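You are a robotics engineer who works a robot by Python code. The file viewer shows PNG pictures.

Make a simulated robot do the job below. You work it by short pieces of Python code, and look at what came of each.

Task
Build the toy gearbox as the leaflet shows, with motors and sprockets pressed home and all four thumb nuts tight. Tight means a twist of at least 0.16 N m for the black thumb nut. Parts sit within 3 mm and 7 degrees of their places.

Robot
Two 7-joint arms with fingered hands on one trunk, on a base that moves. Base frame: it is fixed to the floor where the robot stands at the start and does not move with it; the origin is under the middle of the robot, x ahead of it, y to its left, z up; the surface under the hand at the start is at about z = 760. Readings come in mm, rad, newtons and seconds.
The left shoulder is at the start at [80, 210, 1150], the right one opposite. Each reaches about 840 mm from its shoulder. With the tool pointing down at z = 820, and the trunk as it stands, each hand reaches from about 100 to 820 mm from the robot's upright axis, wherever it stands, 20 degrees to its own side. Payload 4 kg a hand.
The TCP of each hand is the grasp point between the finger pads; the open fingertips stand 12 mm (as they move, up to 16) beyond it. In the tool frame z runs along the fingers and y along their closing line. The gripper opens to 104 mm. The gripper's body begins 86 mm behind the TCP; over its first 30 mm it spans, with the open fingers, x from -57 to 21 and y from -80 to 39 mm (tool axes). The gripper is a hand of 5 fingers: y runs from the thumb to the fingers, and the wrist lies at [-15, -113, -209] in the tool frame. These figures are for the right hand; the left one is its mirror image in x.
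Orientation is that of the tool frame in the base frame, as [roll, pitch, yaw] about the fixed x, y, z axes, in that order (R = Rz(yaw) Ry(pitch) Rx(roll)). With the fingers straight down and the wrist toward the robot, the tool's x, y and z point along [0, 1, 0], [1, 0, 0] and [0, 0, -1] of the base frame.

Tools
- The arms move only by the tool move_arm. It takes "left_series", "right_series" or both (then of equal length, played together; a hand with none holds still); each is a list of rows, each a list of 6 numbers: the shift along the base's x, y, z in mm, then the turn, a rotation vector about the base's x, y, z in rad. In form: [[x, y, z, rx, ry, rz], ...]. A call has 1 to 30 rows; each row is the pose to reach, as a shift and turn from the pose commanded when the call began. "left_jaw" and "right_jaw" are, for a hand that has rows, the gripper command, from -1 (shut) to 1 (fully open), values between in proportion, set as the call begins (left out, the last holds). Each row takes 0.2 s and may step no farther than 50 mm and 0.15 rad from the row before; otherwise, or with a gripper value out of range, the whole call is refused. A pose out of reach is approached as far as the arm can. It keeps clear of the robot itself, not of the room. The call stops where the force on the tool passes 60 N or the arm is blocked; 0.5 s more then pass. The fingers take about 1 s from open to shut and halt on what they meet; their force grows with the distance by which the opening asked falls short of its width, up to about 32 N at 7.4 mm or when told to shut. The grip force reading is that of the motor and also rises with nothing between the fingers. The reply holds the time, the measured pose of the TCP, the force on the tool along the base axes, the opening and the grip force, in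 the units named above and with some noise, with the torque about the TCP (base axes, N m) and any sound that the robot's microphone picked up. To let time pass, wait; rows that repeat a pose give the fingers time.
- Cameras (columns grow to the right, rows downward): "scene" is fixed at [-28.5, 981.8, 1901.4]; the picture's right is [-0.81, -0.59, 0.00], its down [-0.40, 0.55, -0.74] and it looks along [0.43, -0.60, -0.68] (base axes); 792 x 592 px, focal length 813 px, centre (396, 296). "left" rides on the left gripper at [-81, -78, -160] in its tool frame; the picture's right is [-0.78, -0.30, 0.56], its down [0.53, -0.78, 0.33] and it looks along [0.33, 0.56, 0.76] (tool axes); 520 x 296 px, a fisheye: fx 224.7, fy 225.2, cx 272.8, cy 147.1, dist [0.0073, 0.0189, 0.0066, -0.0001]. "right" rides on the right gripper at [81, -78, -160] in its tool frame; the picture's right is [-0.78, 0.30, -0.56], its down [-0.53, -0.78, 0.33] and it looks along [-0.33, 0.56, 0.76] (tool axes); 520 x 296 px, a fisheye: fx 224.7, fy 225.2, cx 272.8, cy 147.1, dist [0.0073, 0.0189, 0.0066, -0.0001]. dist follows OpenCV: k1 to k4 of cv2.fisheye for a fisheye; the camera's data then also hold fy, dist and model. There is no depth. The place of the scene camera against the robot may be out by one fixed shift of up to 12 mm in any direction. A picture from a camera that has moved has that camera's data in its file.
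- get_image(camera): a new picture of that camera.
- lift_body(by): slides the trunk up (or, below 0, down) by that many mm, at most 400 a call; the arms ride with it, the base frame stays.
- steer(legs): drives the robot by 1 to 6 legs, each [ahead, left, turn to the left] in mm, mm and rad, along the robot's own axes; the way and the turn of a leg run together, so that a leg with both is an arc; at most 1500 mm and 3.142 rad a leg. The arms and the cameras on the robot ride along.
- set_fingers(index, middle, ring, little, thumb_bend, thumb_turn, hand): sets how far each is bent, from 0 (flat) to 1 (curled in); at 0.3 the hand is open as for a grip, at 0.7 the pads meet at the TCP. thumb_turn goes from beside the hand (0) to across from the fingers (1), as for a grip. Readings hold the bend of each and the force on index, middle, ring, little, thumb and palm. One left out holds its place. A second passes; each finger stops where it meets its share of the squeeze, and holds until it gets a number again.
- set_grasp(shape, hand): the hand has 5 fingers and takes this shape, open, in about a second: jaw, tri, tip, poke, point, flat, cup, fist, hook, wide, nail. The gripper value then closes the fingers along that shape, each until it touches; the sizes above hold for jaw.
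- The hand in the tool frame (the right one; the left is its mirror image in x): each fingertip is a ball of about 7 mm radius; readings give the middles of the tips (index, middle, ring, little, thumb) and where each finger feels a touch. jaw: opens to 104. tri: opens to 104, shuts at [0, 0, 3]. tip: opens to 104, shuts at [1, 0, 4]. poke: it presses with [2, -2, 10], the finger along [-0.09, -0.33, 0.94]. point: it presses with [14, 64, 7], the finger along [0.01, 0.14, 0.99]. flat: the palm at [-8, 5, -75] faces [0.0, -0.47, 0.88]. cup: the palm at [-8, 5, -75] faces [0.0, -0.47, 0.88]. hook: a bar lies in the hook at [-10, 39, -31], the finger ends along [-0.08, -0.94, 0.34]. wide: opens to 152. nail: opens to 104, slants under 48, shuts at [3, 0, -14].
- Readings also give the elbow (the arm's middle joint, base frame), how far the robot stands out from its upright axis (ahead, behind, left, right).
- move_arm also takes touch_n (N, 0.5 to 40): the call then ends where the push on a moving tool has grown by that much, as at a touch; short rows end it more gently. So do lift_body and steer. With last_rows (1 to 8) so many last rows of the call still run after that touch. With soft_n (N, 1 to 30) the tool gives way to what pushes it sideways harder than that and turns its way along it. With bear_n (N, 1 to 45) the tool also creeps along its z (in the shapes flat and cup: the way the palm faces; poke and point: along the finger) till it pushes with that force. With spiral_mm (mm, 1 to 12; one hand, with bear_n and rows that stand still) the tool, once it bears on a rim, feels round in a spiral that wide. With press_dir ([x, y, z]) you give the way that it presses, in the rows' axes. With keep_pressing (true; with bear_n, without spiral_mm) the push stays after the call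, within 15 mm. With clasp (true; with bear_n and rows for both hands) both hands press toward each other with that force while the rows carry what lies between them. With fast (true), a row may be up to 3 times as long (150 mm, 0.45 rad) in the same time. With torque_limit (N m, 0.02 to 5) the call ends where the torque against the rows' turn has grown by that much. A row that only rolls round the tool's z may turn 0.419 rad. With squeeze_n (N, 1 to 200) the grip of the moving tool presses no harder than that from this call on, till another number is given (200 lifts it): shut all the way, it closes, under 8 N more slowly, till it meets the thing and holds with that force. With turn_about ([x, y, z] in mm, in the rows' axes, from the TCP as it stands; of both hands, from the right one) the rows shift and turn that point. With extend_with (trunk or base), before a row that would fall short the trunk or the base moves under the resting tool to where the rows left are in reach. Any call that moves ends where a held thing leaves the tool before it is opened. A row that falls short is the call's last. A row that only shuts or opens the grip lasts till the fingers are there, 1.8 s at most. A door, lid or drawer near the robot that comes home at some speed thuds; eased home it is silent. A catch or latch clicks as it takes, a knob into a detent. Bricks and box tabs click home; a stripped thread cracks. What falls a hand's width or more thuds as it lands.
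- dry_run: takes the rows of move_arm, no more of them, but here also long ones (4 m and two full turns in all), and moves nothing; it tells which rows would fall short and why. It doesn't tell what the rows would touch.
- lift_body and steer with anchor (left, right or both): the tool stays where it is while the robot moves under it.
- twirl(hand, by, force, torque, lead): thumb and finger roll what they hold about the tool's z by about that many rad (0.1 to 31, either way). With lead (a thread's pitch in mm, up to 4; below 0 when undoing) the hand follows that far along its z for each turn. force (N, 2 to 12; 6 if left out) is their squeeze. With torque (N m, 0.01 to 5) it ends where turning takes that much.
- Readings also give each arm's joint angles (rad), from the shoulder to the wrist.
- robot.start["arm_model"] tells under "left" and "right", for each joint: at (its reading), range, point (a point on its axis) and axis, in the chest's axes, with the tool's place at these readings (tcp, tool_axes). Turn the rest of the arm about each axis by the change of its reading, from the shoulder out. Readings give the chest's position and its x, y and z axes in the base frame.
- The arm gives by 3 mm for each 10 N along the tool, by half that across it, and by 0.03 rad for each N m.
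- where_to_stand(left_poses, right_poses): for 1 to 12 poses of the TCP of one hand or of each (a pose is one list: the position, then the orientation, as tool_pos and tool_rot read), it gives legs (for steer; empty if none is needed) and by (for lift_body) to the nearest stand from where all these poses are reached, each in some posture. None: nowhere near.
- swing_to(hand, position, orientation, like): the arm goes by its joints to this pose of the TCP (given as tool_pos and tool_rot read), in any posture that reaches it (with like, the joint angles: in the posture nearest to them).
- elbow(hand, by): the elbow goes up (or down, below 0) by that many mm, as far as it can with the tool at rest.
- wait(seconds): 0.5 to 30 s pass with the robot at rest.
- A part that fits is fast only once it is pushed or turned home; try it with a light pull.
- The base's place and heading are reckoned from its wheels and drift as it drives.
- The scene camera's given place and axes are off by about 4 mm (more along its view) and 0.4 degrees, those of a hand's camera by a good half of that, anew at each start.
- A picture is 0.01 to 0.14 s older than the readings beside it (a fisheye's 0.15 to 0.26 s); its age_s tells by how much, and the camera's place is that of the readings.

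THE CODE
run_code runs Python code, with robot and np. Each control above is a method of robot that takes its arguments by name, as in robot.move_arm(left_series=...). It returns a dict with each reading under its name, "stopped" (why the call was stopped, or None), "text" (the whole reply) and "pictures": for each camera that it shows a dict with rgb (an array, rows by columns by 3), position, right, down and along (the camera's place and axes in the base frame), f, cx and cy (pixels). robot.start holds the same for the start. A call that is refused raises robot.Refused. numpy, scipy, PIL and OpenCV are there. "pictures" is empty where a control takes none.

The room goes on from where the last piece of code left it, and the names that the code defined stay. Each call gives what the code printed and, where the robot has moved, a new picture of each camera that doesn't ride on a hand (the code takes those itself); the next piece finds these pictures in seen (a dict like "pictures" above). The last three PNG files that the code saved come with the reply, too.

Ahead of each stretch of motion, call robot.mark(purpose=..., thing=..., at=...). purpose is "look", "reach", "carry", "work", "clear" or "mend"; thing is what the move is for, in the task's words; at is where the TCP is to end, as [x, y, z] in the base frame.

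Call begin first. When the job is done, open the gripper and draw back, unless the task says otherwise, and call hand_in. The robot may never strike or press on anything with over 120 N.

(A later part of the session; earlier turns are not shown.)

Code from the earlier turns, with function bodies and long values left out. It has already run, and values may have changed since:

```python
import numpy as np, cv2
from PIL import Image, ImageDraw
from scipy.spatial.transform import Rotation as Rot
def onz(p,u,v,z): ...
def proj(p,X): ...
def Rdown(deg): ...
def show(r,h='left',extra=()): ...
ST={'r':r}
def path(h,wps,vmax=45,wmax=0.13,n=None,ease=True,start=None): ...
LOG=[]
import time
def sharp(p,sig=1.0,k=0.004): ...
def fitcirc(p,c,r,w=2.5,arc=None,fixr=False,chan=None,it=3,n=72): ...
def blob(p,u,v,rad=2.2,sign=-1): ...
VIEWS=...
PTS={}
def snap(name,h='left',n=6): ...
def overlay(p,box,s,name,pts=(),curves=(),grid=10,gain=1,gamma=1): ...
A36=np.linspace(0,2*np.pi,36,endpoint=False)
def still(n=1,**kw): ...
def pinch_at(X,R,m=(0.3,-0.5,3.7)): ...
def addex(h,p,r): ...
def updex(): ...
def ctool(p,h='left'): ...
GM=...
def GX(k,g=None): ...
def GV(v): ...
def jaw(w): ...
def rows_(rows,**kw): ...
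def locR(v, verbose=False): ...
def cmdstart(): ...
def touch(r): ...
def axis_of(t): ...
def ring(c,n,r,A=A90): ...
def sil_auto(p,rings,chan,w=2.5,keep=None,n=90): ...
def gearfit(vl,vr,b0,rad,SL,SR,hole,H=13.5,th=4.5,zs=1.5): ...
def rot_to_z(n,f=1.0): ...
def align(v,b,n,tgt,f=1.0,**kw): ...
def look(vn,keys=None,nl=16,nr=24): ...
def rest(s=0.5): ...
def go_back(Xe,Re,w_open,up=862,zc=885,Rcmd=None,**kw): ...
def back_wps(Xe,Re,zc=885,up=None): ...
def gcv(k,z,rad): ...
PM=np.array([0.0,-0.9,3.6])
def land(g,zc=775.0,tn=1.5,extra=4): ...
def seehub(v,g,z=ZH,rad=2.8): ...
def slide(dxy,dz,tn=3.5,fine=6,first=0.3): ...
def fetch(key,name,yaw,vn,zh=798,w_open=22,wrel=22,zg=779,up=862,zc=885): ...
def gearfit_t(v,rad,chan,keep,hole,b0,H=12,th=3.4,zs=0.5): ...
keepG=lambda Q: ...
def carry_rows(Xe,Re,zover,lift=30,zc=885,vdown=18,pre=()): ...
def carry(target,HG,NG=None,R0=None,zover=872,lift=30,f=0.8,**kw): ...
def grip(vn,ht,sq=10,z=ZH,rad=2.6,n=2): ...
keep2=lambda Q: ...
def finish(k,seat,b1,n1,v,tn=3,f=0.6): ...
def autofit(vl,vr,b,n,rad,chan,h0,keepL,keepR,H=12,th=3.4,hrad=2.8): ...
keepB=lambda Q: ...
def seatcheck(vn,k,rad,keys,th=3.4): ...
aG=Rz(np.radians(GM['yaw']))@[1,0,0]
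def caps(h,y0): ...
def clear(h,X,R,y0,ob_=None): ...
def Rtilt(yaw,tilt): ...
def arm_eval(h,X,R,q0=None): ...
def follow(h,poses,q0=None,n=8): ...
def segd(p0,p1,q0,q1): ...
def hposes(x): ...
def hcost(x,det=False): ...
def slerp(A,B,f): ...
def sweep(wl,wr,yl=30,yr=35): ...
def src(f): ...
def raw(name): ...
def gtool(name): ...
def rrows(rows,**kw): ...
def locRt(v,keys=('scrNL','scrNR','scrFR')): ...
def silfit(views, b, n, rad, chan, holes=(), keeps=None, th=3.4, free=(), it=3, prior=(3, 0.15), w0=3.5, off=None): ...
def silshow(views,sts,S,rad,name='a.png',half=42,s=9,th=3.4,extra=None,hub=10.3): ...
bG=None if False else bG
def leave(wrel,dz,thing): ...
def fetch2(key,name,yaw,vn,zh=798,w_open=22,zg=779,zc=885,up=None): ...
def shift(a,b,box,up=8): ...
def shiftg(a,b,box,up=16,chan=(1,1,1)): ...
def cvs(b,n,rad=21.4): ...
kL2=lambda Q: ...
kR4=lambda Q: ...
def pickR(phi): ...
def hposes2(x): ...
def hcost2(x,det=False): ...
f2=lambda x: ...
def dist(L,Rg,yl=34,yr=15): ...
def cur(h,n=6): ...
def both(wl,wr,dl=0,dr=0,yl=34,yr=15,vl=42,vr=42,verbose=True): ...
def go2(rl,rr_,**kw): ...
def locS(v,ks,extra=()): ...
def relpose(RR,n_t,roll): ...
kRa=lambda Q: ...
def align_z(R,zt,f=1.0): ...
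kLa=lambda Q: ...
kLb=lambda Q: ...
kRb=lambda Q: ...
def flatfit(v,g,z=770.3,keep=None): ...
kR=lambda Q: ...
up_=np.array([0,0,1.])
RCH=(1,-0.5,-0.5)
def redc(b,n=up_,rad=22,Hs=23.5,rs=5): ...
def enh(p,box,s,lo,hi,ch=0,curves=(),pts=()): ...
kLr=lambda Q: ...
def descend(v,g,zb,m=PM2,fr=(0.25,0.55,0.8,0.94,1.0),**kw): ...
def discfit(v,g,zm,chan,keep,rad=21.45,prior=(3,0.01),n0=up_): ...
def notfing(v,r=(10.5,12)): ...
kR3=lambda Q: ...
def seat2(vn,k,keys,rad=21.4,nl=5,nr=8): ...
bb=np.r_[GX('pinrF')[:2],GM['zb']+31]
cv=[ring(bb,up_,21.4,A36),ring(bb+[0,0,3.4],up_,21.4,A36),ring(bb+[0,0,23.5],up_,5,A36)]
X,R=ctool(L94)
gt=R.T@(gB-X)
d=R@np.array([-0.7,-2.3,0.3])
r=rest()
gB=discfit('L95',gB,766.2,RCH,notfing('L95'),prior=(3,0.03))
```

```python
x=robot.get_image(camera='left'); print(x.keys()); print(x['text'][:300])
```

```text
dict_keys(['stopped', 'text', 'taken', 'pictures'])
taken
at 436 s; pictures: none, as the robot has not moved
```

```python
robot.mark(purpose='carry',thing='second red gear',at=[392,-329,838])
r=rows_([[0,0,3],[0,0,8]]); show(r,extra=('fingertips',)); print(touch(r)); time.sleep(0.15)
snap('L96',n=4); print(shiftg(L95,L96,(288,162,312,218),chan=RCH),shiftg(L95,L96,(262,168,283,182),chan=(0,1,0)),shiftg(L95,L96,(272,192,291,212),chan=(0,1,0)))
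```

```text
stopped: None t 437.0
  tool_pos [859.7, 522.4, 791.2];  tool_rot [-3.141, -0.005, 1.832];  force [0.6, 0.4, 0.5];  wrist_torque [0.0, 0.0, -0.03];  gripper_width 8.2;  grip_force 8.5;  finger forces [8.1, 0.0, 0.1, 0.0, 7.7, 0.0];  elbow [563.4, 272.8, 948.6];  fingertips [[-0.6, 8.8, 4.1], [8.1, -1.4, -58.8], [25.0, -4.1, -66.3], [37.9, -5.5, -70.8], [0.1, -12.0, 2.7]];
  >> left joints allow a turn about the tool's z of: [1.222, -1.745]
['left_touch: [[-1.4, 5.6, 4.2], -, -, -, [-2.1, -7.6, 3.7]]']
(0.125, -0.0625, 0.999) (0.0, 0.0, 0.993) (0.0625, 0.0, 0.998)
at 439 s; pictures: scene
```

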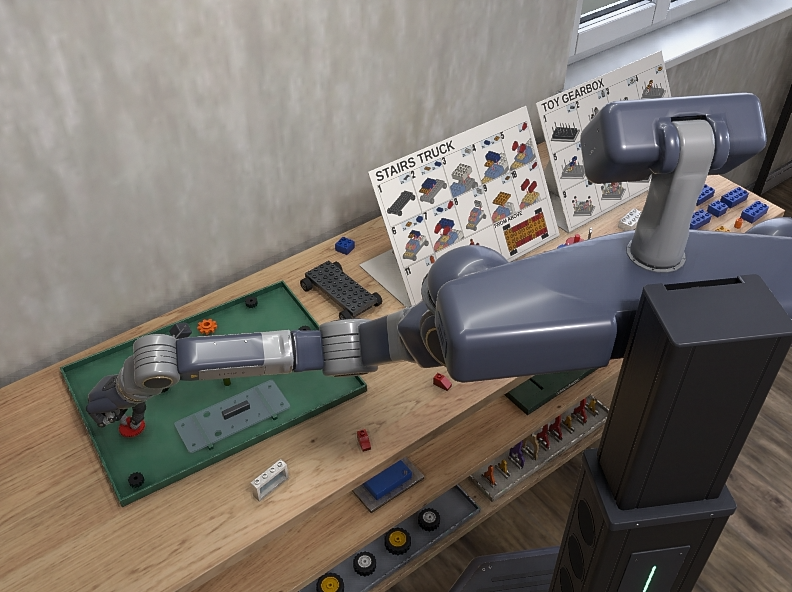

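```python
HG=np.array([-0.4,-1.0,18.4]); NG=np.array([0,0,-1.]); KR2=['scrNL','scrNR','postNR','postFR']
r=carry(GX('pinrN')+[0,0,6],HG,NG,zover=884,lift=24,zc=890); print(LOG[-1]['stopped'],touch(r))
if touch(r):
    T,R=look('97',KR2,nl=5,nr=8); b=T+R@HG; n=R@NG; print(b-GX('pinrN'),n)
    pl=GV('L97'); q=sharp(GV('R97'),1.0,0.02)
    u,v_=proj(q,b); kR3=lambda Q:((Q[:,0]>u+11)|(Q[:,1]>v_-1))&~((abs(Q[:,0]-u)<4)&(Q[:,1]>v_))
    nf=notfing('L97'); kLr=lambda Q:nf(Q)&~((Q[:,1]<180)&(Q[:,0]<297))
    sts,S,rd=silfit([pl,q],b+1.7*n,n,21.45,RCH,keeps=[kLr,kR3],prior=(1.0,0.06),off=0.7)
    bm,n1=sts[0]; b1=bm-1.7*n1; print(b1-GX('pinrN'),n1,'in tool',R.T@(b1-T),R.T@n1)
    silshow([pl,q],sts,S,rd,half=32,s=12,hub=21.8,extra=[[ring(b1+23.5*n1,n1,5,A36)],[[GX('pinrF'),GX('pinrN')]]])
```

```text
stopped: None t 451.5
  tool_pos [393.3, -327.9, 854.5];  tool_rot [3.14, 0.002, 1.327];  force [-0.1, 0.7, 0.8];  wrist_torque [0.02, 0.01, 0.03];  gripper_width 6.2;  grip_force 3.2;  finger forces [3.2, 0.0, 0.0, 0.1, 2.9, 0.1];  elbow [283.3, 18.0, 1035.3];  fingertips [[-0.6, 10.3, 4.2], [8.4, -2.8, -55.2], [25.1, -6.2, -62.3], [36.4, -5.9, -67.7], [0.1, -12.0, 2.7]];
None ['left_touch: [[-1.6, 4.9, 4.0], -, -, -, [-2.2, -7.2, 2.2]]']
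L97 delta [-1.09  0.4   0.93] [-0.6 -1.1 -0.8] {'scrNL': [0.1, 0.1], 'scrNR': [-0.1, -0.0]}
[0.825 1.427 2.689] [-0.001  0.001  1.   ]
silfit [-0.93 -1.44  0.14  7.05 -0.99  0.21  0.31  0.02  0.02] sd [0.36 0.24 0.62 1.16 1.54 0.14 0.65 0.44 0.54] cost 9.8
[-0.124 -0.135  2.837] [0.009 0.071 0.997] in tool [-2.145 -1.545 18.253] [ 0.071 -0.007 -0.997]
at 456 s; pictures: scene, a.png
```

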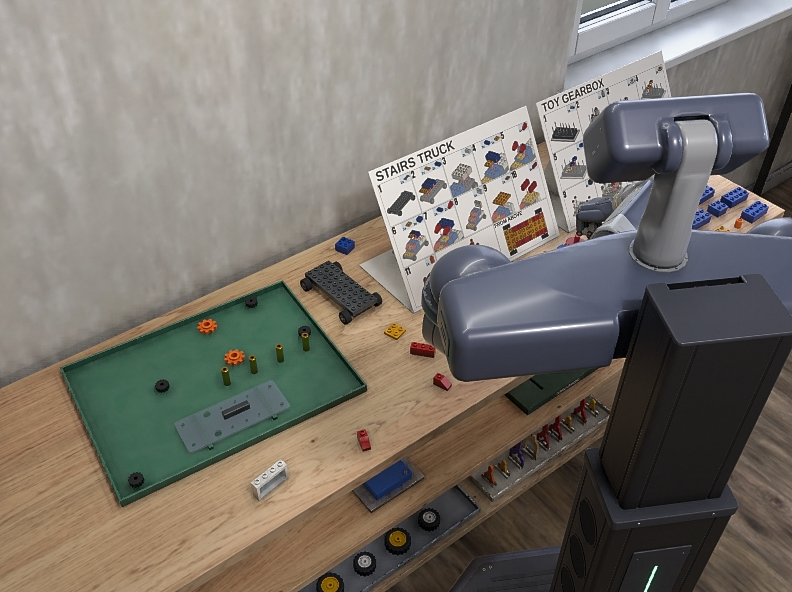

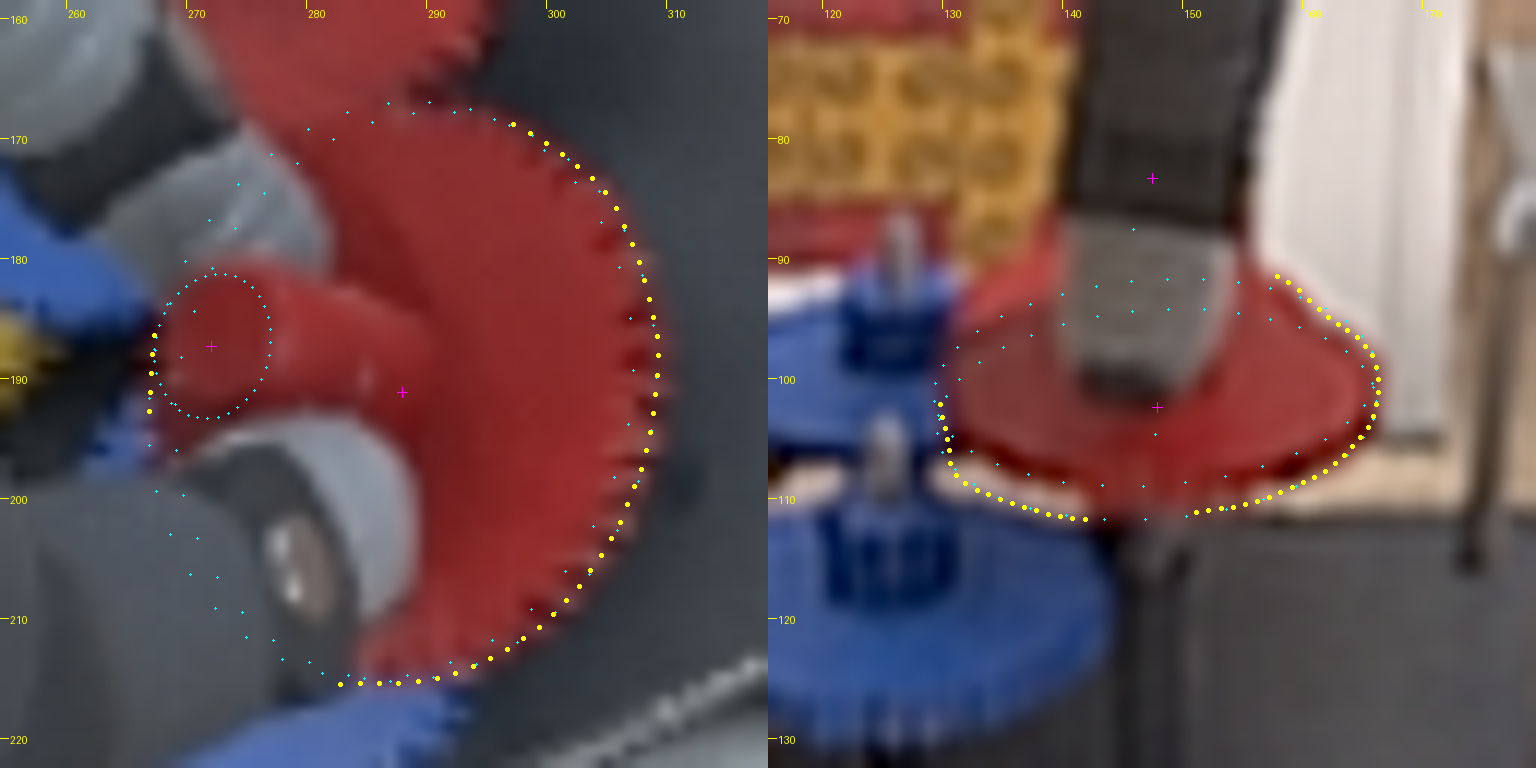

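```python
n1=np.array([0.008,0.05,1.0]); n1/=np.linalg.norm(n1); HG=R.T@(b1-T); NG=R.T@n1
r=finish('pinrN',31.3,b1+[0,-0.2,0],n1,'L97',tn=3,f=0.5); show(r,extra=('fingertips',)); print(touch(r))
b,n=seat2('98','pinrN',KR2)
```

```text
corr [ 0.05 -0.12  0.05] [ 0.025 -0.004  0.   ] dz 15.2
stopped: None t 459.8
  tool_pos [393.8, -327.8, 841.7];  tool_rot [-3.141, -0.026, 1.327];  force [0.6, -1.2, -0.8];  wrist_torque [-0.02, -0.01, 0.02];  gripper_width 4.5;  grip_force 3.9;  finger forces [3.2, 0.1, 0.0, 0.0, 3.1, 0.0];  elbow [289.2, 13.6, 1044.6];  fingertips [[-0.6, 10.3, 4.2], [8.0, -2.8, -53.8], [24.7, -4.5, -61.9], [36.6, -5.8, -67.2], [0.1, -12.0, 2.7]];
  >> left joints allow a turn about the tool's z of: [2.269, 0.0]
['left_touch: [[-1.3, 4.5, 3.4], -, -, -, [-2.3, -6.4, 3.2]]']
L98 delta [ 0.09 -0.05  1.84] [ 0.7  0.5 -1.3] {'scrNL': [0.3, -0.0], 'scrNR': [-0.1, -0.0], 'postNR': [-0.1, 0.2]}
[ -0.498   0.432 -10.054] h 33.61277108883371 [0.004 0.026 1.   ]
at 464 s; pictures: scene, b.png
```

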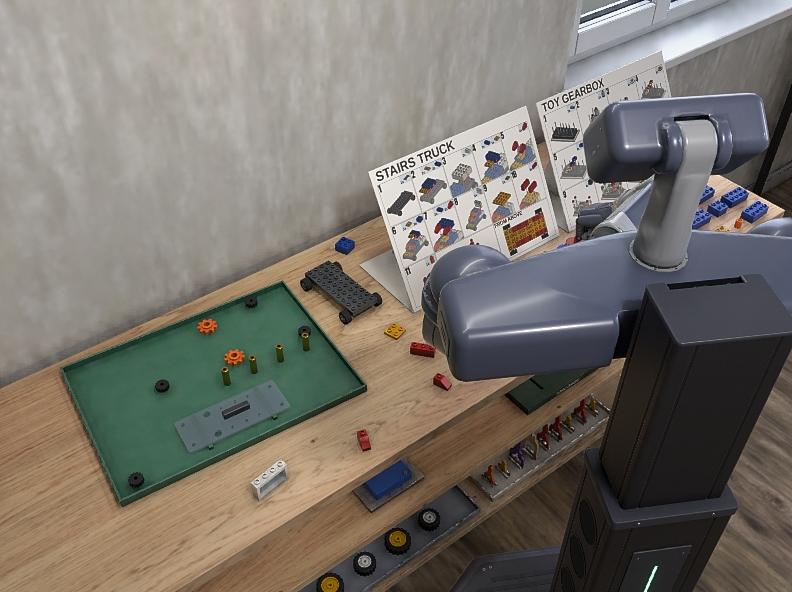

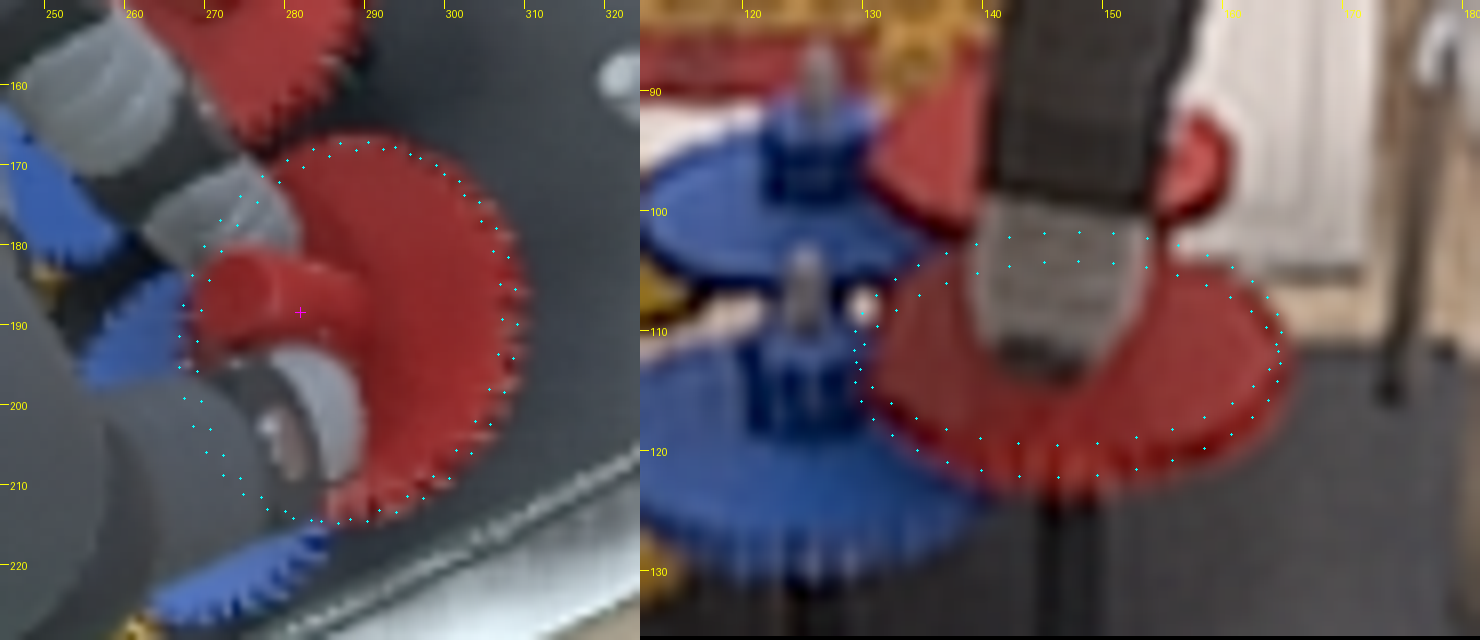

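```python
leave(22,27,'second red gear')
fetch2('sp1','brass spacer',-14,'99',zh=818,w_open=24,zg=797)
p=raw('L99'); g0=PTS['sp1'].copy(); u,v_=np.round(proj(p,g0)).astype(int)
def spc(top,n=up_,r=6,L=38.5): return [ring(top,n,r,A36),ring(top-L*n,n,r,A36),ring(top,n,2.8,A36)]
im1=overlay(p,(u-20,v_-22,u+40,v_+26),14,None,pts=[g0],curves=spc(g0),gamma=0.7,grid=5)
bb=np.r_[GX('pinrN')[:2],GM['zb']+31]; cv=[ring(bb,up_,21.4,A36),ring(bb+[0,0,3.4],up_,21.4,A36),ring(bb+[0,0,23.5],up_,5,A36)]
im2=overlay(sharp(GV('R99'),1.0,0.004),(115,70,185,137),10,None,curves=cv,gamma=0.8)
im=Image.new('RGB',(1540,672)); im.paste(im1,(0,0)); im.paste(im2,(840,0)); im.save('a.png')
```

```text
left at [393.7, -326.2, 868.7] None [0.0, 0.0, 0.0, 0.0, 0.0, 0.0]
stopped: None t 480.8
  tool_pos [740.9, 190.2, 821.9];  tool_rot [-3.14, -0.005, 1.329];  force [0.6, 1.0, 0.2];  wrist_torque [0.01, 0.01, -0.05];  gripper_width 20.7;  grip_force 0.1;  finger forces [0.0, 0.0, 0.1, 0.1, 0.1, 0.0];  elbow [383.7, 186.7, 869.1];  fingertips [[0.3, 19.4, 3.4], [9.2, -3.4, -48.1], [25.2, -6.8, -55.1], [35.8, -8.2, -61.9], [-0.2, -19.9, 2.8]];
at 490 s; pictures: scene, a.png
```

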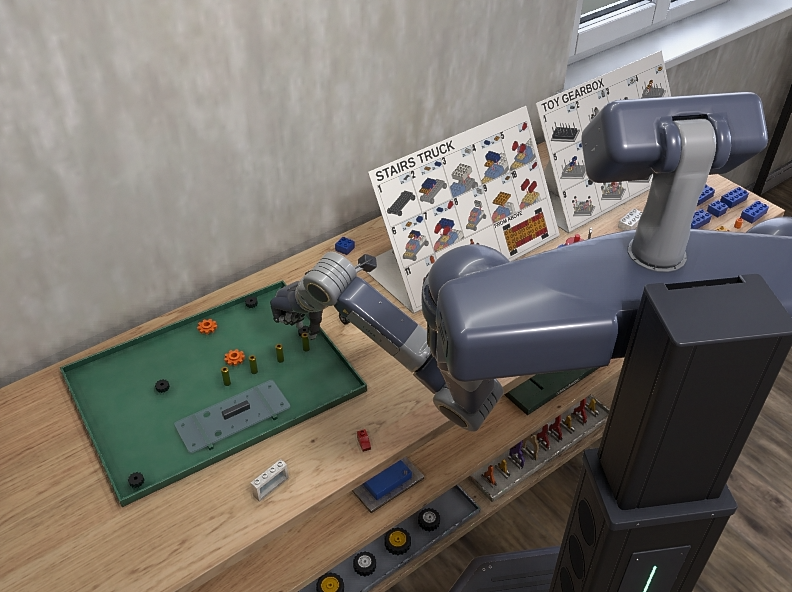

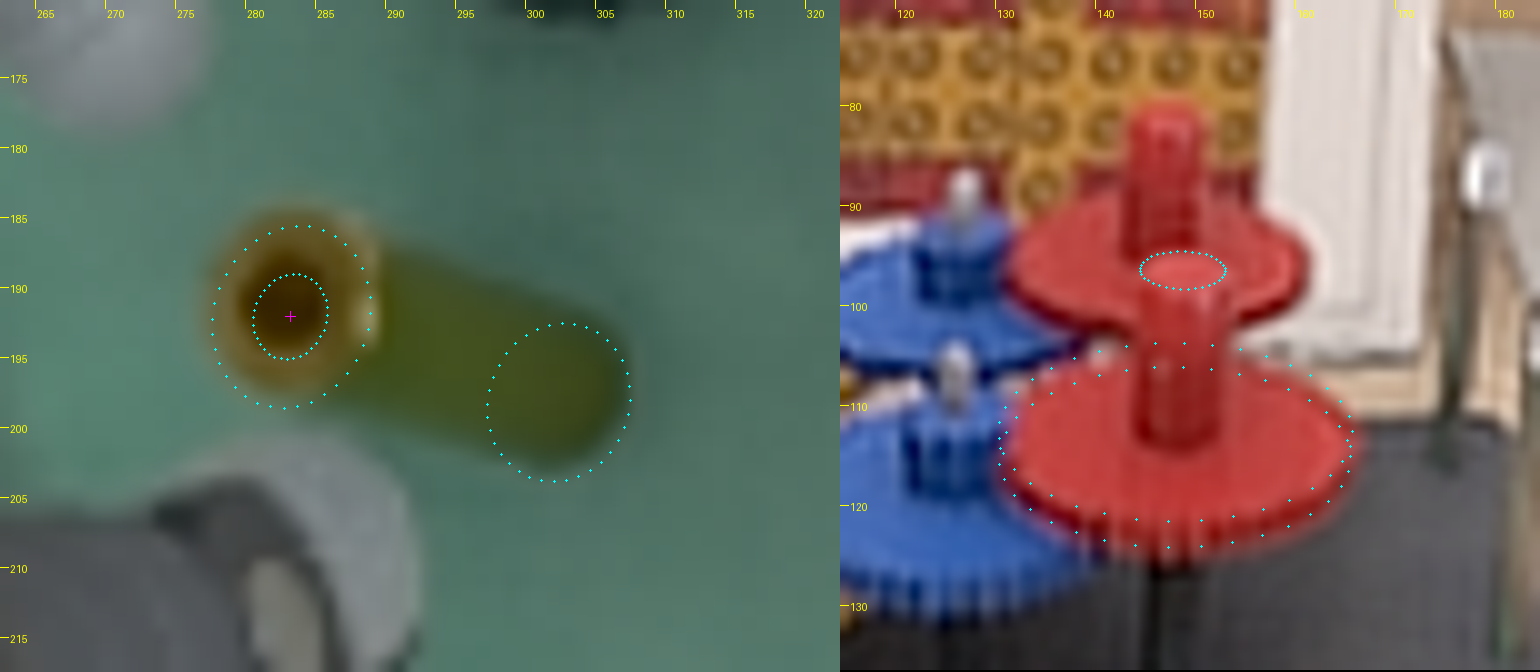

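```python
robot.mark(purpose='reach',thing='brass spacer',at=[740,191,797])
ST['r']=r=robot.elbow(hand='left',by=170); show(r,extra=('joint angles',)); time.sleep(0.3)
snap('L100',n=6)
def sptop(v,g,z=803.3):
    p=raw(v); uv=blob(p,*proj(p,np.r_[g[:2],z]),4.5); c,rr,e=fitcirc(p,onz(p,*uv,z),3.3,w=1.6,chan=(-1,-1,0)); c2,r2,e2=fitcirc(p,c,6.2,w=1.5,chan=(1,0,-1),arc=None)
    X,R=ctool(VIEWS[v][0]); print('hole',c.round(2),round(rr,2),round(e,2),'outer',c2.round(2),round(r2,2),round(e2,2),'in tool',R.T@(c-X)); return c
g=sptop('L100',PTS['sp1'])
p=raw('L100'); u,v_=np.round(proj(p,g)).astype(int); overlay(p,(u-20,v_-22,u+40,v_+26),14,'a.png',pts=[g],curves=spc(g,r=6.2),gamma=0.7,grid=5)
```

```text
stopped: None t 492.3
  tool_pos [740.7, 190.5, 821.7];  tool_rot [-3.14, -0.005, 1.327];  force [0.2, 0.6, -0.9];  wrist_torque [-0.02, 0.01, -0.03];  gripper_width 20.7;  grip_force 0.0;  finger forces [0.1, 0.1, 0.0, 0.1, 0.1, 0.0];  elbow [414.4, 22.7, 1039.0];  joint angles [-0.415, 1.187, 1.744, 1.88, -0.595, -1.176, -1.075];
hole [741.48 191.33 803.3 ] 3.22 0.07 outer [740.85 190.84 803.3 ] 6.53 0.19 in tool [ 2.199  1.312 17.663]
at 495 s; pictures: scene, a.png
```

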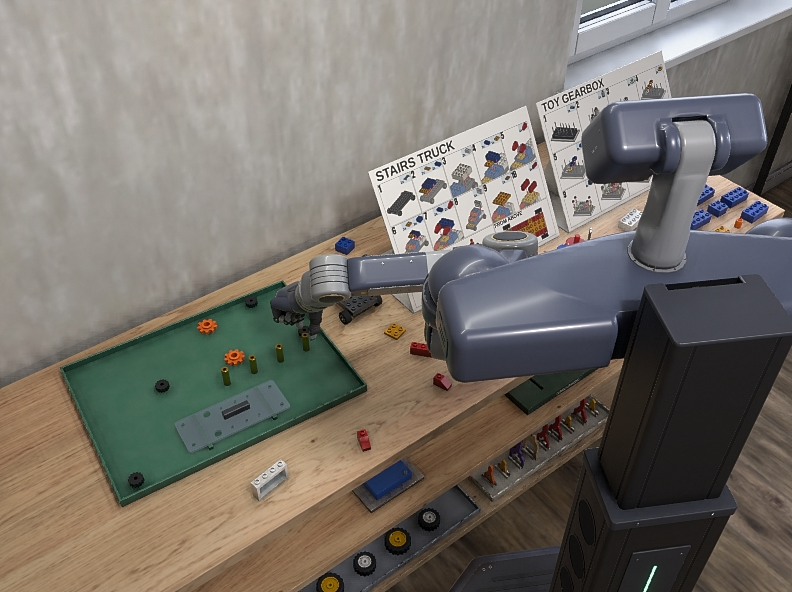

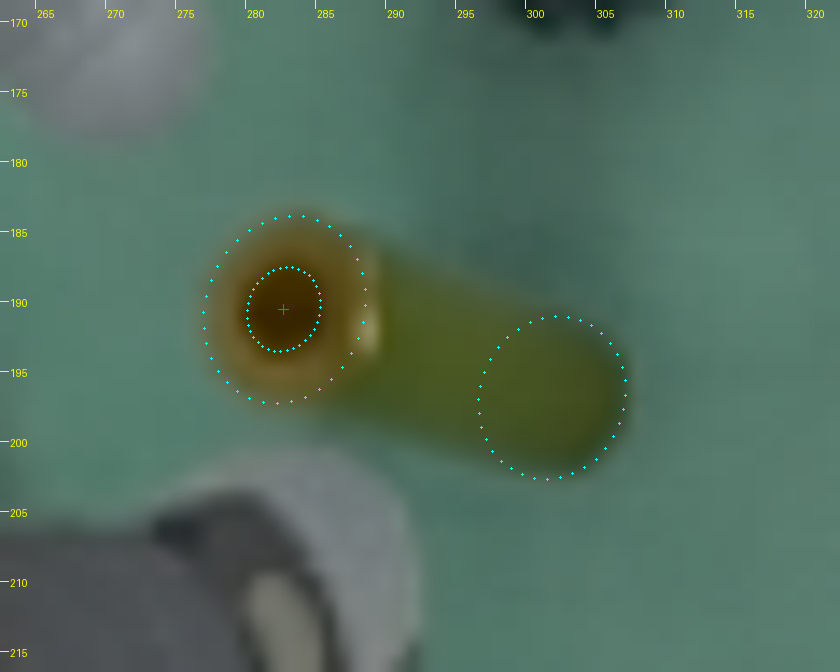

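```python
PM2=np.array([0.6,-0.6,3.3])
def pickcyl(vn,g,zb=793.5,ztop=803.3,fit=sptop,sq=8,tol=0.6):
    r=descend(vn,g,zb,m=PM2,touch_n=2); v2=vn+'b'; snap(v2,n=5); X,R=ctool(VIEWS[v2][0])
    dz=(X[2]-r['left_tool_pos'][2])/2           # mean of the two height readings
    g=fit(v2,g,ztop+dz); gt=R.T@(g-X); e=np.array([gt[0]-PM2[0],gt[1]-PM2[1],0]); print('off',e.round(2),'dz',round(dz,2),r['left_elbow'])
    if abs(e[0])>tol or abs(e[1])>1.2: d=R@e; rows_([d,d])
    r=still(2,left_jaw=-1,squeeze_n=sq); r=rest(); show(r,extra=('fingertips',)); print(touch(r))
    v3=vn+'c'; snap(v3,n=4); X,R=ctool(VIEWS[v3][0]); g=fit(v3,X+R@np.r_[PM2[:2],gt[2]],X[2]-gt[2]); return v3,R.T@(g-X)
v3,gt=pickcyl('L100',np.array([741.2,191.1,803.3]))
p=raw(v3); X,R=ctool(VIEWS[v3][0]); g=X+R@gt; u,v_=np.round(proj(p,g)).astype(int); overlay(p,(u-20,v_-22,u+40,v_+26),14,'a.png',pts=[g],curves=spc(g,r=6.3),gamma=0.7,grid=5)
```

```text
[  1.99   0.94 -24.15] None
hole [740.8  191.26 803.06] 2.97 0.14 outer [740.08 190.76 803.06] 6.5 0.15 in tool [ 0.904 -1.831 -5.835]
off [ 0.3  -1.23  0.  ] dz -0.24 [413.8, 29.2, 1022.7]
stopped: None t 503.8
  tool_pos [741.9, 191.7, 798.3];  tool_rot [-3.141, -0.005, 1.329];  force [0.0, 0.4, 0.4];  wrist_torque [-0.02, 0.01, -0.01];  gripper_width 7.3;  grip_force 7.4;  finger forces [7.5, 0.0, 0.0, 0.0, 7.0, 0.0];  elbow [413.8, 29.2, 1022.7];  fingertips [[-1.2, 10.1, 4.4], [9.0, -2.0, -58.7], [24.9, -6.0, -65.0], [37.0, -6.4, -70.5], [0.1, -13.4, 2.4]];
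['left_touch: [[-0.9, 6.5, 4.4], -, -, -, [-1.5, -6.4, 3.3]]']
hole [739.07 191.47 803.3 ] 2.85 0.39 outer [738.05 190.8  803.3 ] 6.68 0.22 in tool [-0.75  -1.459 -5.841]
at 505 s; pictures: scene, a.png
```

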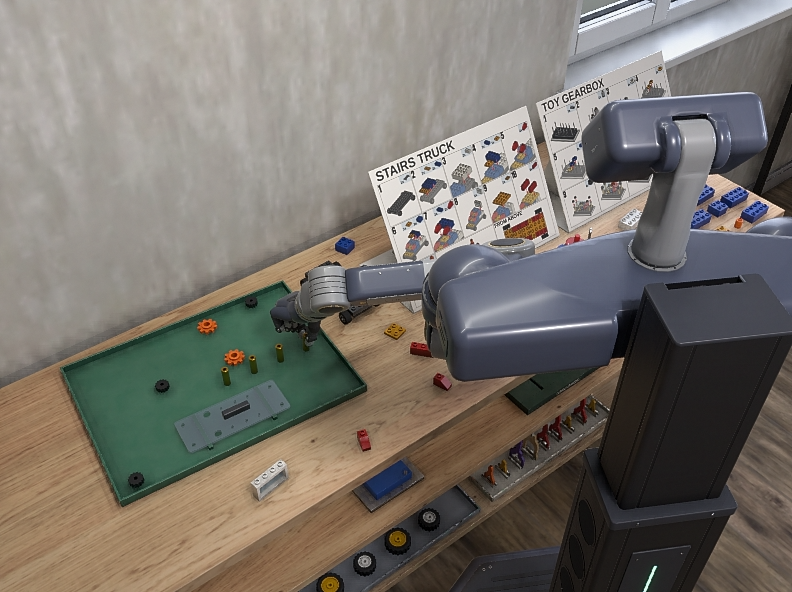

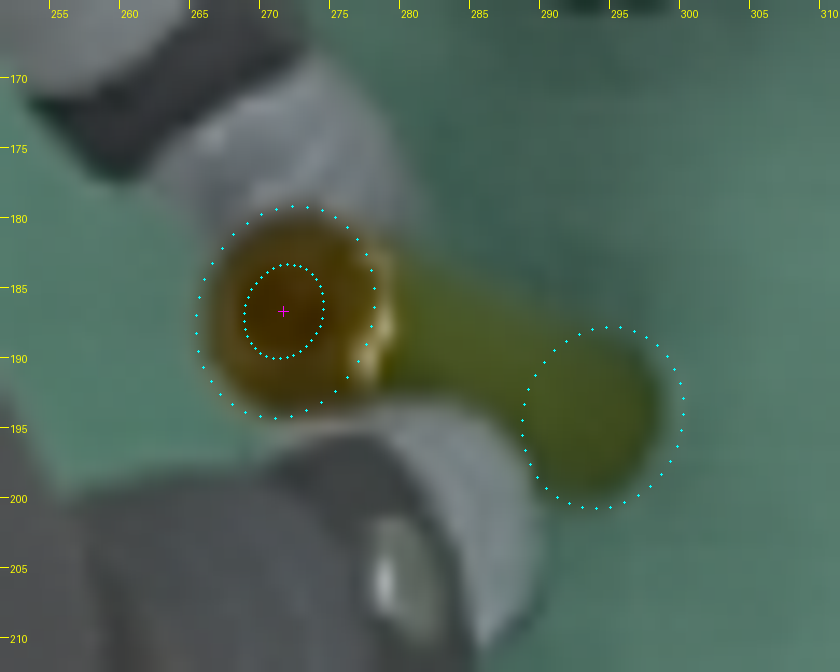

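```python
HG=np.array([0.4,-0.8,32.6]); NG=np.array([-0.04,-0.02,-1.]); NG/=np.linalg.norm(NG)
tg=GX('postFL'); robot.mark(purpose='carry',thing='brass spacer',at=[round(tg[0]),round(tg[1]),822])
r=carry(tg+[0,0,6],HG,NG,zover=895,lift=48,zc=898,pre=(4,14),f=0.7); print(LOG[-1]['stopped'],touch(r))
KS=['scrNL','scrNR','postNR','postFR','postNL']
def spview(vn,b,n,k,r_=6.3,name='a.png',sts=None,S=None):
    pl=GV('L'+vn); q=sharp(GV('R'+vn),1.0,0.015); ims=[]
    for i,(p,box,s) in enumerate(((pl,(258,170,308,210),16),(q,None,13))):
        bb,nn=(b,n) if sts is None else sts[i]
        if box is None: u,v=np.round(proj(p,bb)).astype(int); box=(u-24,v-32,u+24,v+17)
        im=overlay(p,box,s,None,curves=[ring(bb,nn,r_,A36),ring(bb+38.5*nn,nn,r_,A36)],pts=[GX(k),bb+38.5*nn],gamma=0.7,grid=5); d=ImageDraw.Draw(im)
        if S is not None:
            for uv in S[i]: x,y=(uv-np.array(box[:2])+.5)*s; d.ellipse([x-2,y-2,x+2,y+2],fill=(255,255,0))
        ims.append(im)
    im=Image.new('RGB',(sum(i.width for i in ims),640)); im.paste(ims[0],(0,0)); im.paste(ims[1],(ims[0].width,0)); im.save(name)
if touch(r):
    T,R=look('101',KS,nl=5,nr=8); b=T+R@HG; n=R@NG; print(b-tg,n); spview('101',b,n,'postFL')
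```

```text
stopped: None t 513.8
  tool_pos [473.3, -223.4, 879.5];  tool_rot [-3.13, 0.029, 1.322];  force [-0.1, 0.3, 0.1];  wrist_torque [-0.01, 0.0, 0.0];  gripper_width 7.5;  grip_force 3.5;  finger forces [3.5, 0.0, 0.1, 0.1, 3.4, 0.1];  elbow [168.6, 48.3, 1082.4];  fingertips [[-1.2, 10.1, 4.4], [9.1, -3.2, -55.6], [24.4, -6.0, -63.3], [36.5, -6.2, -67.6], [0.1, -13.4, 2.4]];
None ['left_touch: [[-0.7, 5.4, 4.0], -, -, -, [-2.5, -8.6, 2.5]]']
L101 delta [0.89 1.2  0.55] [-0.8  0.2  0.3] {'scrNL': [0.1, 0.0], 'scrNR': [-0.1, 0.0], 'postNR': [0.2, 0.0], 'postFR': [-0.1, 0.1], 'postNL': [-0.0, -0.1]}
[ 1.385 -1.718  5.733] [-0.009 -0.007  1.   ]
at 518 s; pictures: scene, a.png
```

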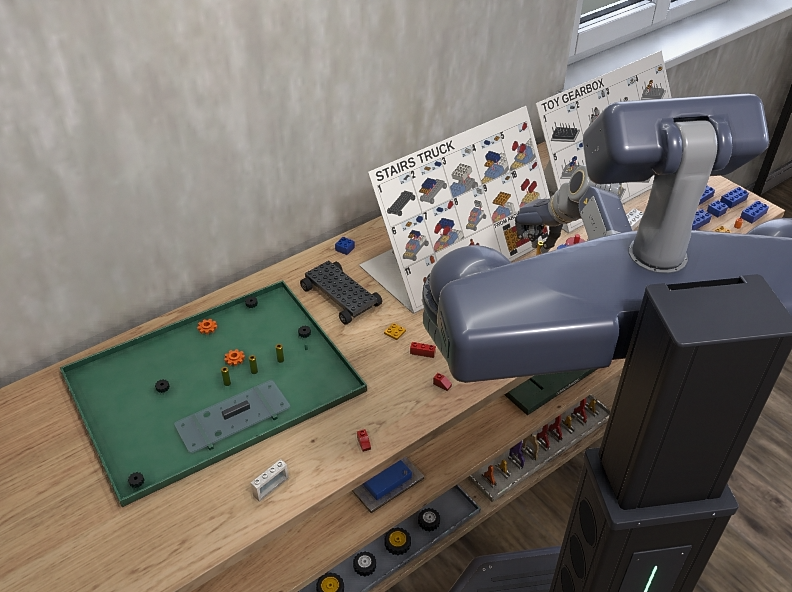

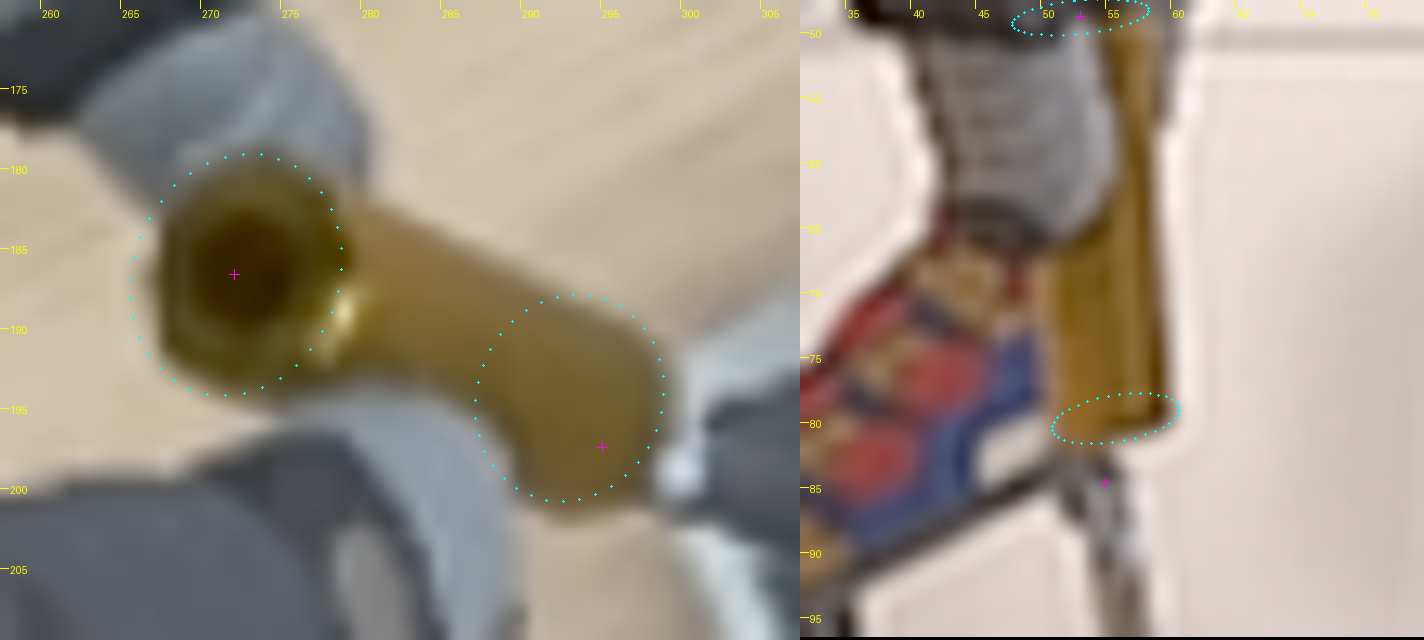

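```python
def finish2(k,zend,b1,n1,v,tn=3,f=0.7,fine=4.5):
    T,R=gtool(v); Q=rot_to_z(n1,f); off=b1-GX(k); d=(np.r_[GX(k)[:2],b1[2]]+Q@(T-b1))-T; rv=Rot.from_matrix(Q).as_rotvec()
    dz=b1[2]-zend; zs=[0.3,0.8]+list(np.arange(2.0,off[2]+fine,1.3))
    while zs[-1]<dz-1e-6: zs.append(min(dz,zs[-1]+5))
    print('corr',d.round(2),rv.round(3),'dz',round(dz,1))
    return rows_([np.r_[d-[0,0,z],rv] for z in zs],touch_n=tn)
b1=b+0.3*bG-0.6*aG; n1=np.array([-0.001,-0.033,1.]); n1/=np.linalg.norm(n1); HG=R.T@(b1-T); NG=R.T@n1
r=finish2('postFL',GM['zb']+1.0,b1,n1,'L101'); show(r,extra=('fingertips',)); print(touch(r))
time.sleep(0.2); T,R=look('102',KS,nl=3,nr=5); b=T+R@HG; n=R@NG; print(b-tg,b[2]-GM['zb'],n); spview('102',b,n,'postFL')
```

```text
corr [-0.85  2.04 -0.01] [-0.023  0.001  0.   ] dz 55.7
stopped: None t 524.8
  tool_pos [472.2, -220.2, 824.6];  tool_rot [-3.133, 0.055, 1.322];  force [0.7, -0.2, -0.6];  wrist_torque [0.0, -0.01, -0.02];  gripper_width 7.5;  grip_force 3.6;  finger forces [4.0, 0.1, 0.0, 0.0, 2.9, 0.1];  elbow [172.3, 60.8, 1048.6];  fingertips [[-1.2, 10.1, 4.4], [9.1, -3.2, -55.6], [24.4, -6.0, -63.3], [36.5, -6.2, -67.6], [0.1, -13.4, 2.4]];
  >> left joints allow a turn about the tool's z of: [2.967, -1.222]
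['left_touch: [[-0.9, 6.2, 3.9], -, -, -, [-2.1, -6.8, 3.7]]']
L102 delta [-0.74 -0.48 -0.4 ] [ 0.8 -0.4  0.5] {'scrNL': [-0.1, -0.0], 'scrNR': [0.0, -0.1], 'postNR': [0.1, 0.1], 'postFR': [0.1, 0.2]}
[ -0.344   1.368 -49.211] 1.7936107466669 [ 0.001 -0.01   1.   ]
at 528 s; pictures: scene, a.png
```

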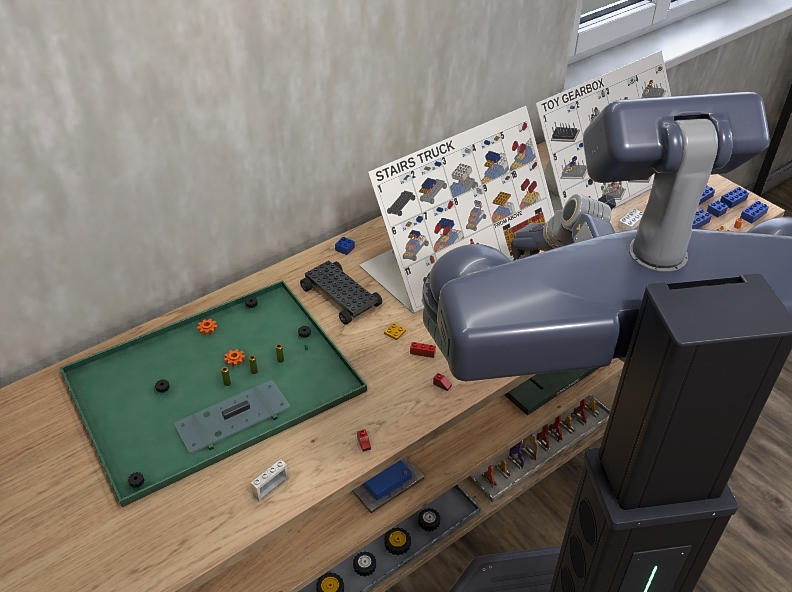

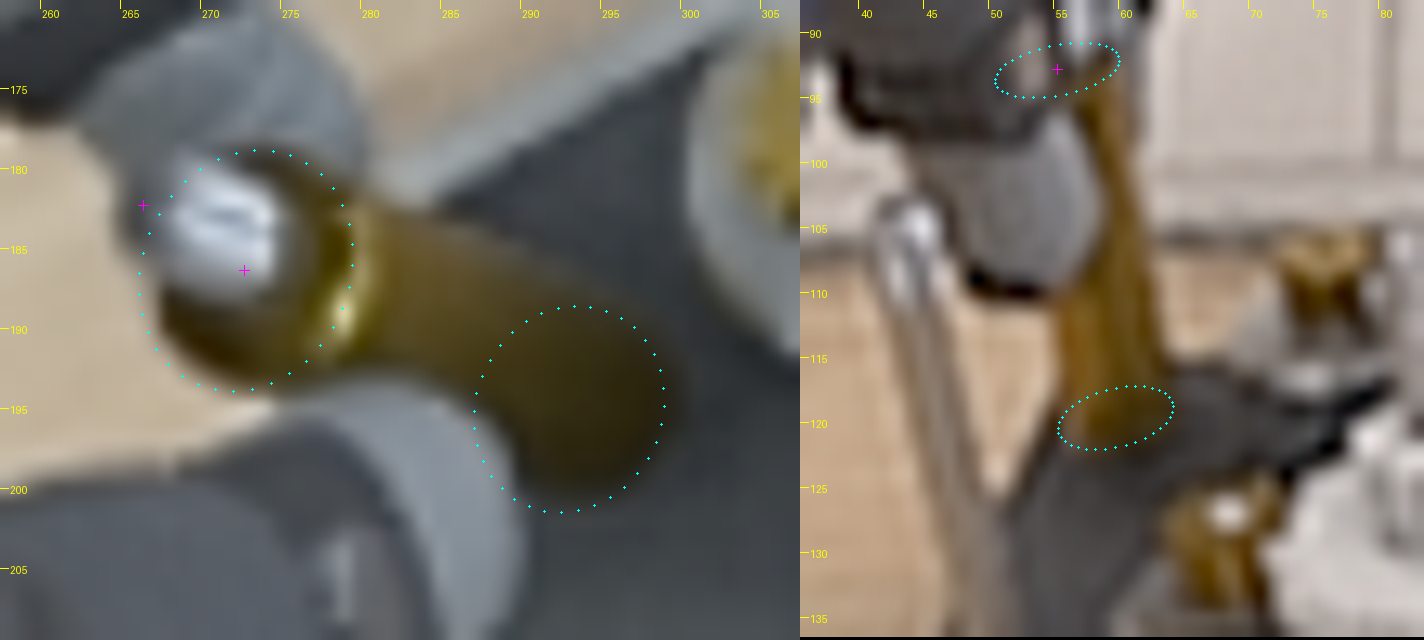

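```python
def fetch2(key,name,yaw,vn,zh=798,w_open=22,zg=779,zc=885,up=None,nr=12):
    m=PTS[key] if isinstance(key,str) else key; R=Rdown(yaw); Xe=pinch_at([m[0],m[1],zh],R,m=PM)
    robot.mark(purpose='reach',thing=name,at=[round(float(m[0])),round(float(m[1])),zg])
    X0,R0=cmdstart(); w=back_wps(Xe,R,zc=zc,up=X0[2]+12 if up is None else up)
    rows=path('left',w,start=(X0,R0),vmax=46); t=robot.dry_run(left_series=rows.tolist())['text']
    if not t.startswith('every row'): print(t); raise RuntimeError('short')
    rows_(rows,left_jaw=jaw(w_open)); r=rest(); show(r,extra=('fingertips','joint angles'))
    snap('L'+vn,n=6); addex('left',VIEWS['L'+vn][0],r); updex(); snap('R'+vn,'right',nr); locR('R'+vn)
leave(22,36,'brass spacer')
fetch2('sp2','second brass spacer',-14,'103',zh=818,w_open=24,zg=797)
g=sptop('L103',PTS['sp2'])
p=raw('L103'); u,v_=np.round(proj(p,g)).astype(int); im1=overlay(p,(u-20,v_-22,u+40,v_+26),13,None,pts=[g],curves=spc(g,r=6.3),gamma=0.7,grid=5)
def spside(v,ks,box=(30,70,200,160),s=5):
    cv=[]
    for k in ks: cv+=[ring(np.r_[GX(k)[:2],GM['zb']],up_,6.3,A36),ring(np.r_[GX(k)[:2],GM['zb']+38.5],up_,6.3,A36)]
    return overlay(sharp(GV(v),1.0,0.008),box,s,None,curves=cv,gamma=0.8)
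im2=spside('R103',['postFL'],(30,75,95,135),10)
im=Image.new('RGB',(1430,624)); im.paste(im1,(0,0)); im.paste(im2,(780,0)); im.save('a.png')
```

```text
left at [471.7, -218.3, 861.1] None [0.0, 0.0, 0.0, 0.1, 0.0, 0.0]
stopped: None t 544.4
  tool_pos [764.5, 242.8, 820.2];  tool_rot [-3.139, -0.003, 1.324];  force [-0.5, 0.0, -0.3];  wrist_torque [-0.02, -0.02, -0.01];  gripper_width 22.8;  grip_force 0.0;  finger forces [0.1, 0.0, 0.1, 0.1, 0.0, 0.0];  elbow [470.1, 50.2, 1028.4];  fingertips [[-0.4, 18.6, 4.4], [8.4, -4.5, -47.2], [24.9, -6.6, -54.8], [35.8, -7.5, -61.7], [0.3, -20.2, 3.4]];  joint angles [-0.192, 1.168, 1.703, 1.81, -0.552, -1.269, -1.196];
hole [762.91 243.42 803.3 ] 3.18 0.09 outer [762.47 242.99 803.3 ] 6.56 0.16 in tool [-0.667 -1.315 17.602]
at 550 s; pictures: scene, a.png
```

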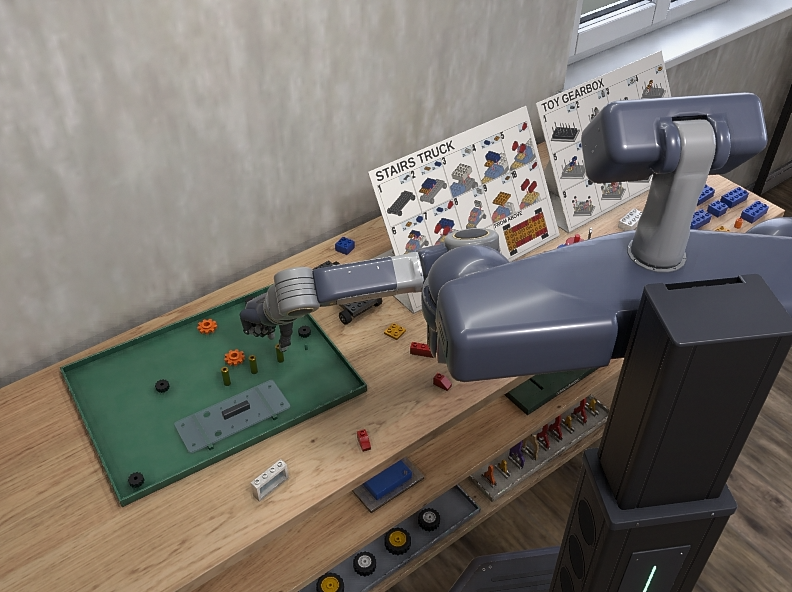

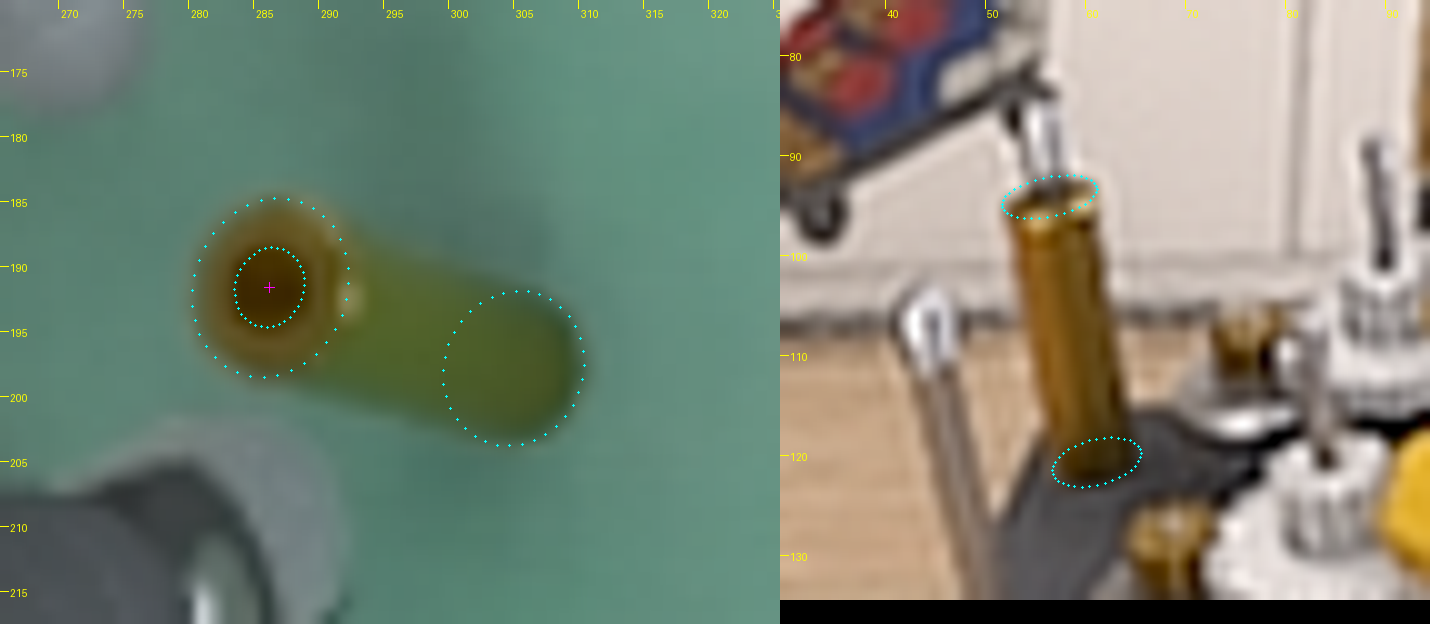

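```python
PM2=np.array([0.9,-0.7,3.3])
v3,gt=pickcyl('L103',g,tol=0.7)
p=raw(v3); X,R=ctool(VIEWS[v3][0]); g=X+R@gt; u,v_=np.round(proj(p,g)).astype(int); overlay(p,(u-20,v_-22,u+40,v_+26),14,'a.png',pts=[g],curves=spc(g,r=6.3),gamma=0.7,grid=5)
```

```text
[ -0.96  -1.34 -24.11] None
hole [762.19 242.4  803.33] 3.02 0.2 outer [761.47 241.92 803.33] 6.63 0.18 in tool [ 0.55  -0.663 -6.573]
off [-0.35  0.04  0.  ] dz 0.03 [461.8, 55.4, 1018.3]
stopped: None t 558.7
  tool_pos [762.6, 242.1, 796.7];  tool_rot [-3.141, -0.003, 1.324];  force [1.0, -0.2, 0.9];  wrist_torque [0.04, -0.06, -0.02];  gripper_width 6.6;  grip_force 8.0;  finger forces [8.1, 0.0, 0.1, 0.0, 7.1, 0.1];  elbow [461.8, 55.4, 1018.3];  fingertips [[-1.8, 9.2, 3.5], [7.3, -3.8, -58.1], [25.1, -5.2, -64.9], [36.7, -6.0, -69.6], [0.3, -13.1, 2.8]];
['left_touch: [[-1.1, 4.9, 5.2], -, -, -, [0.5, -7.9, 2.7]]']
hole [760.45 242.35 803.27] 3.08 0.32 outer [759.85 241.82 803.27] 6.61 0.22 in tool [ 0.061 -2.517 -6.578]
at 560 s; pictures: scene, a.png
```

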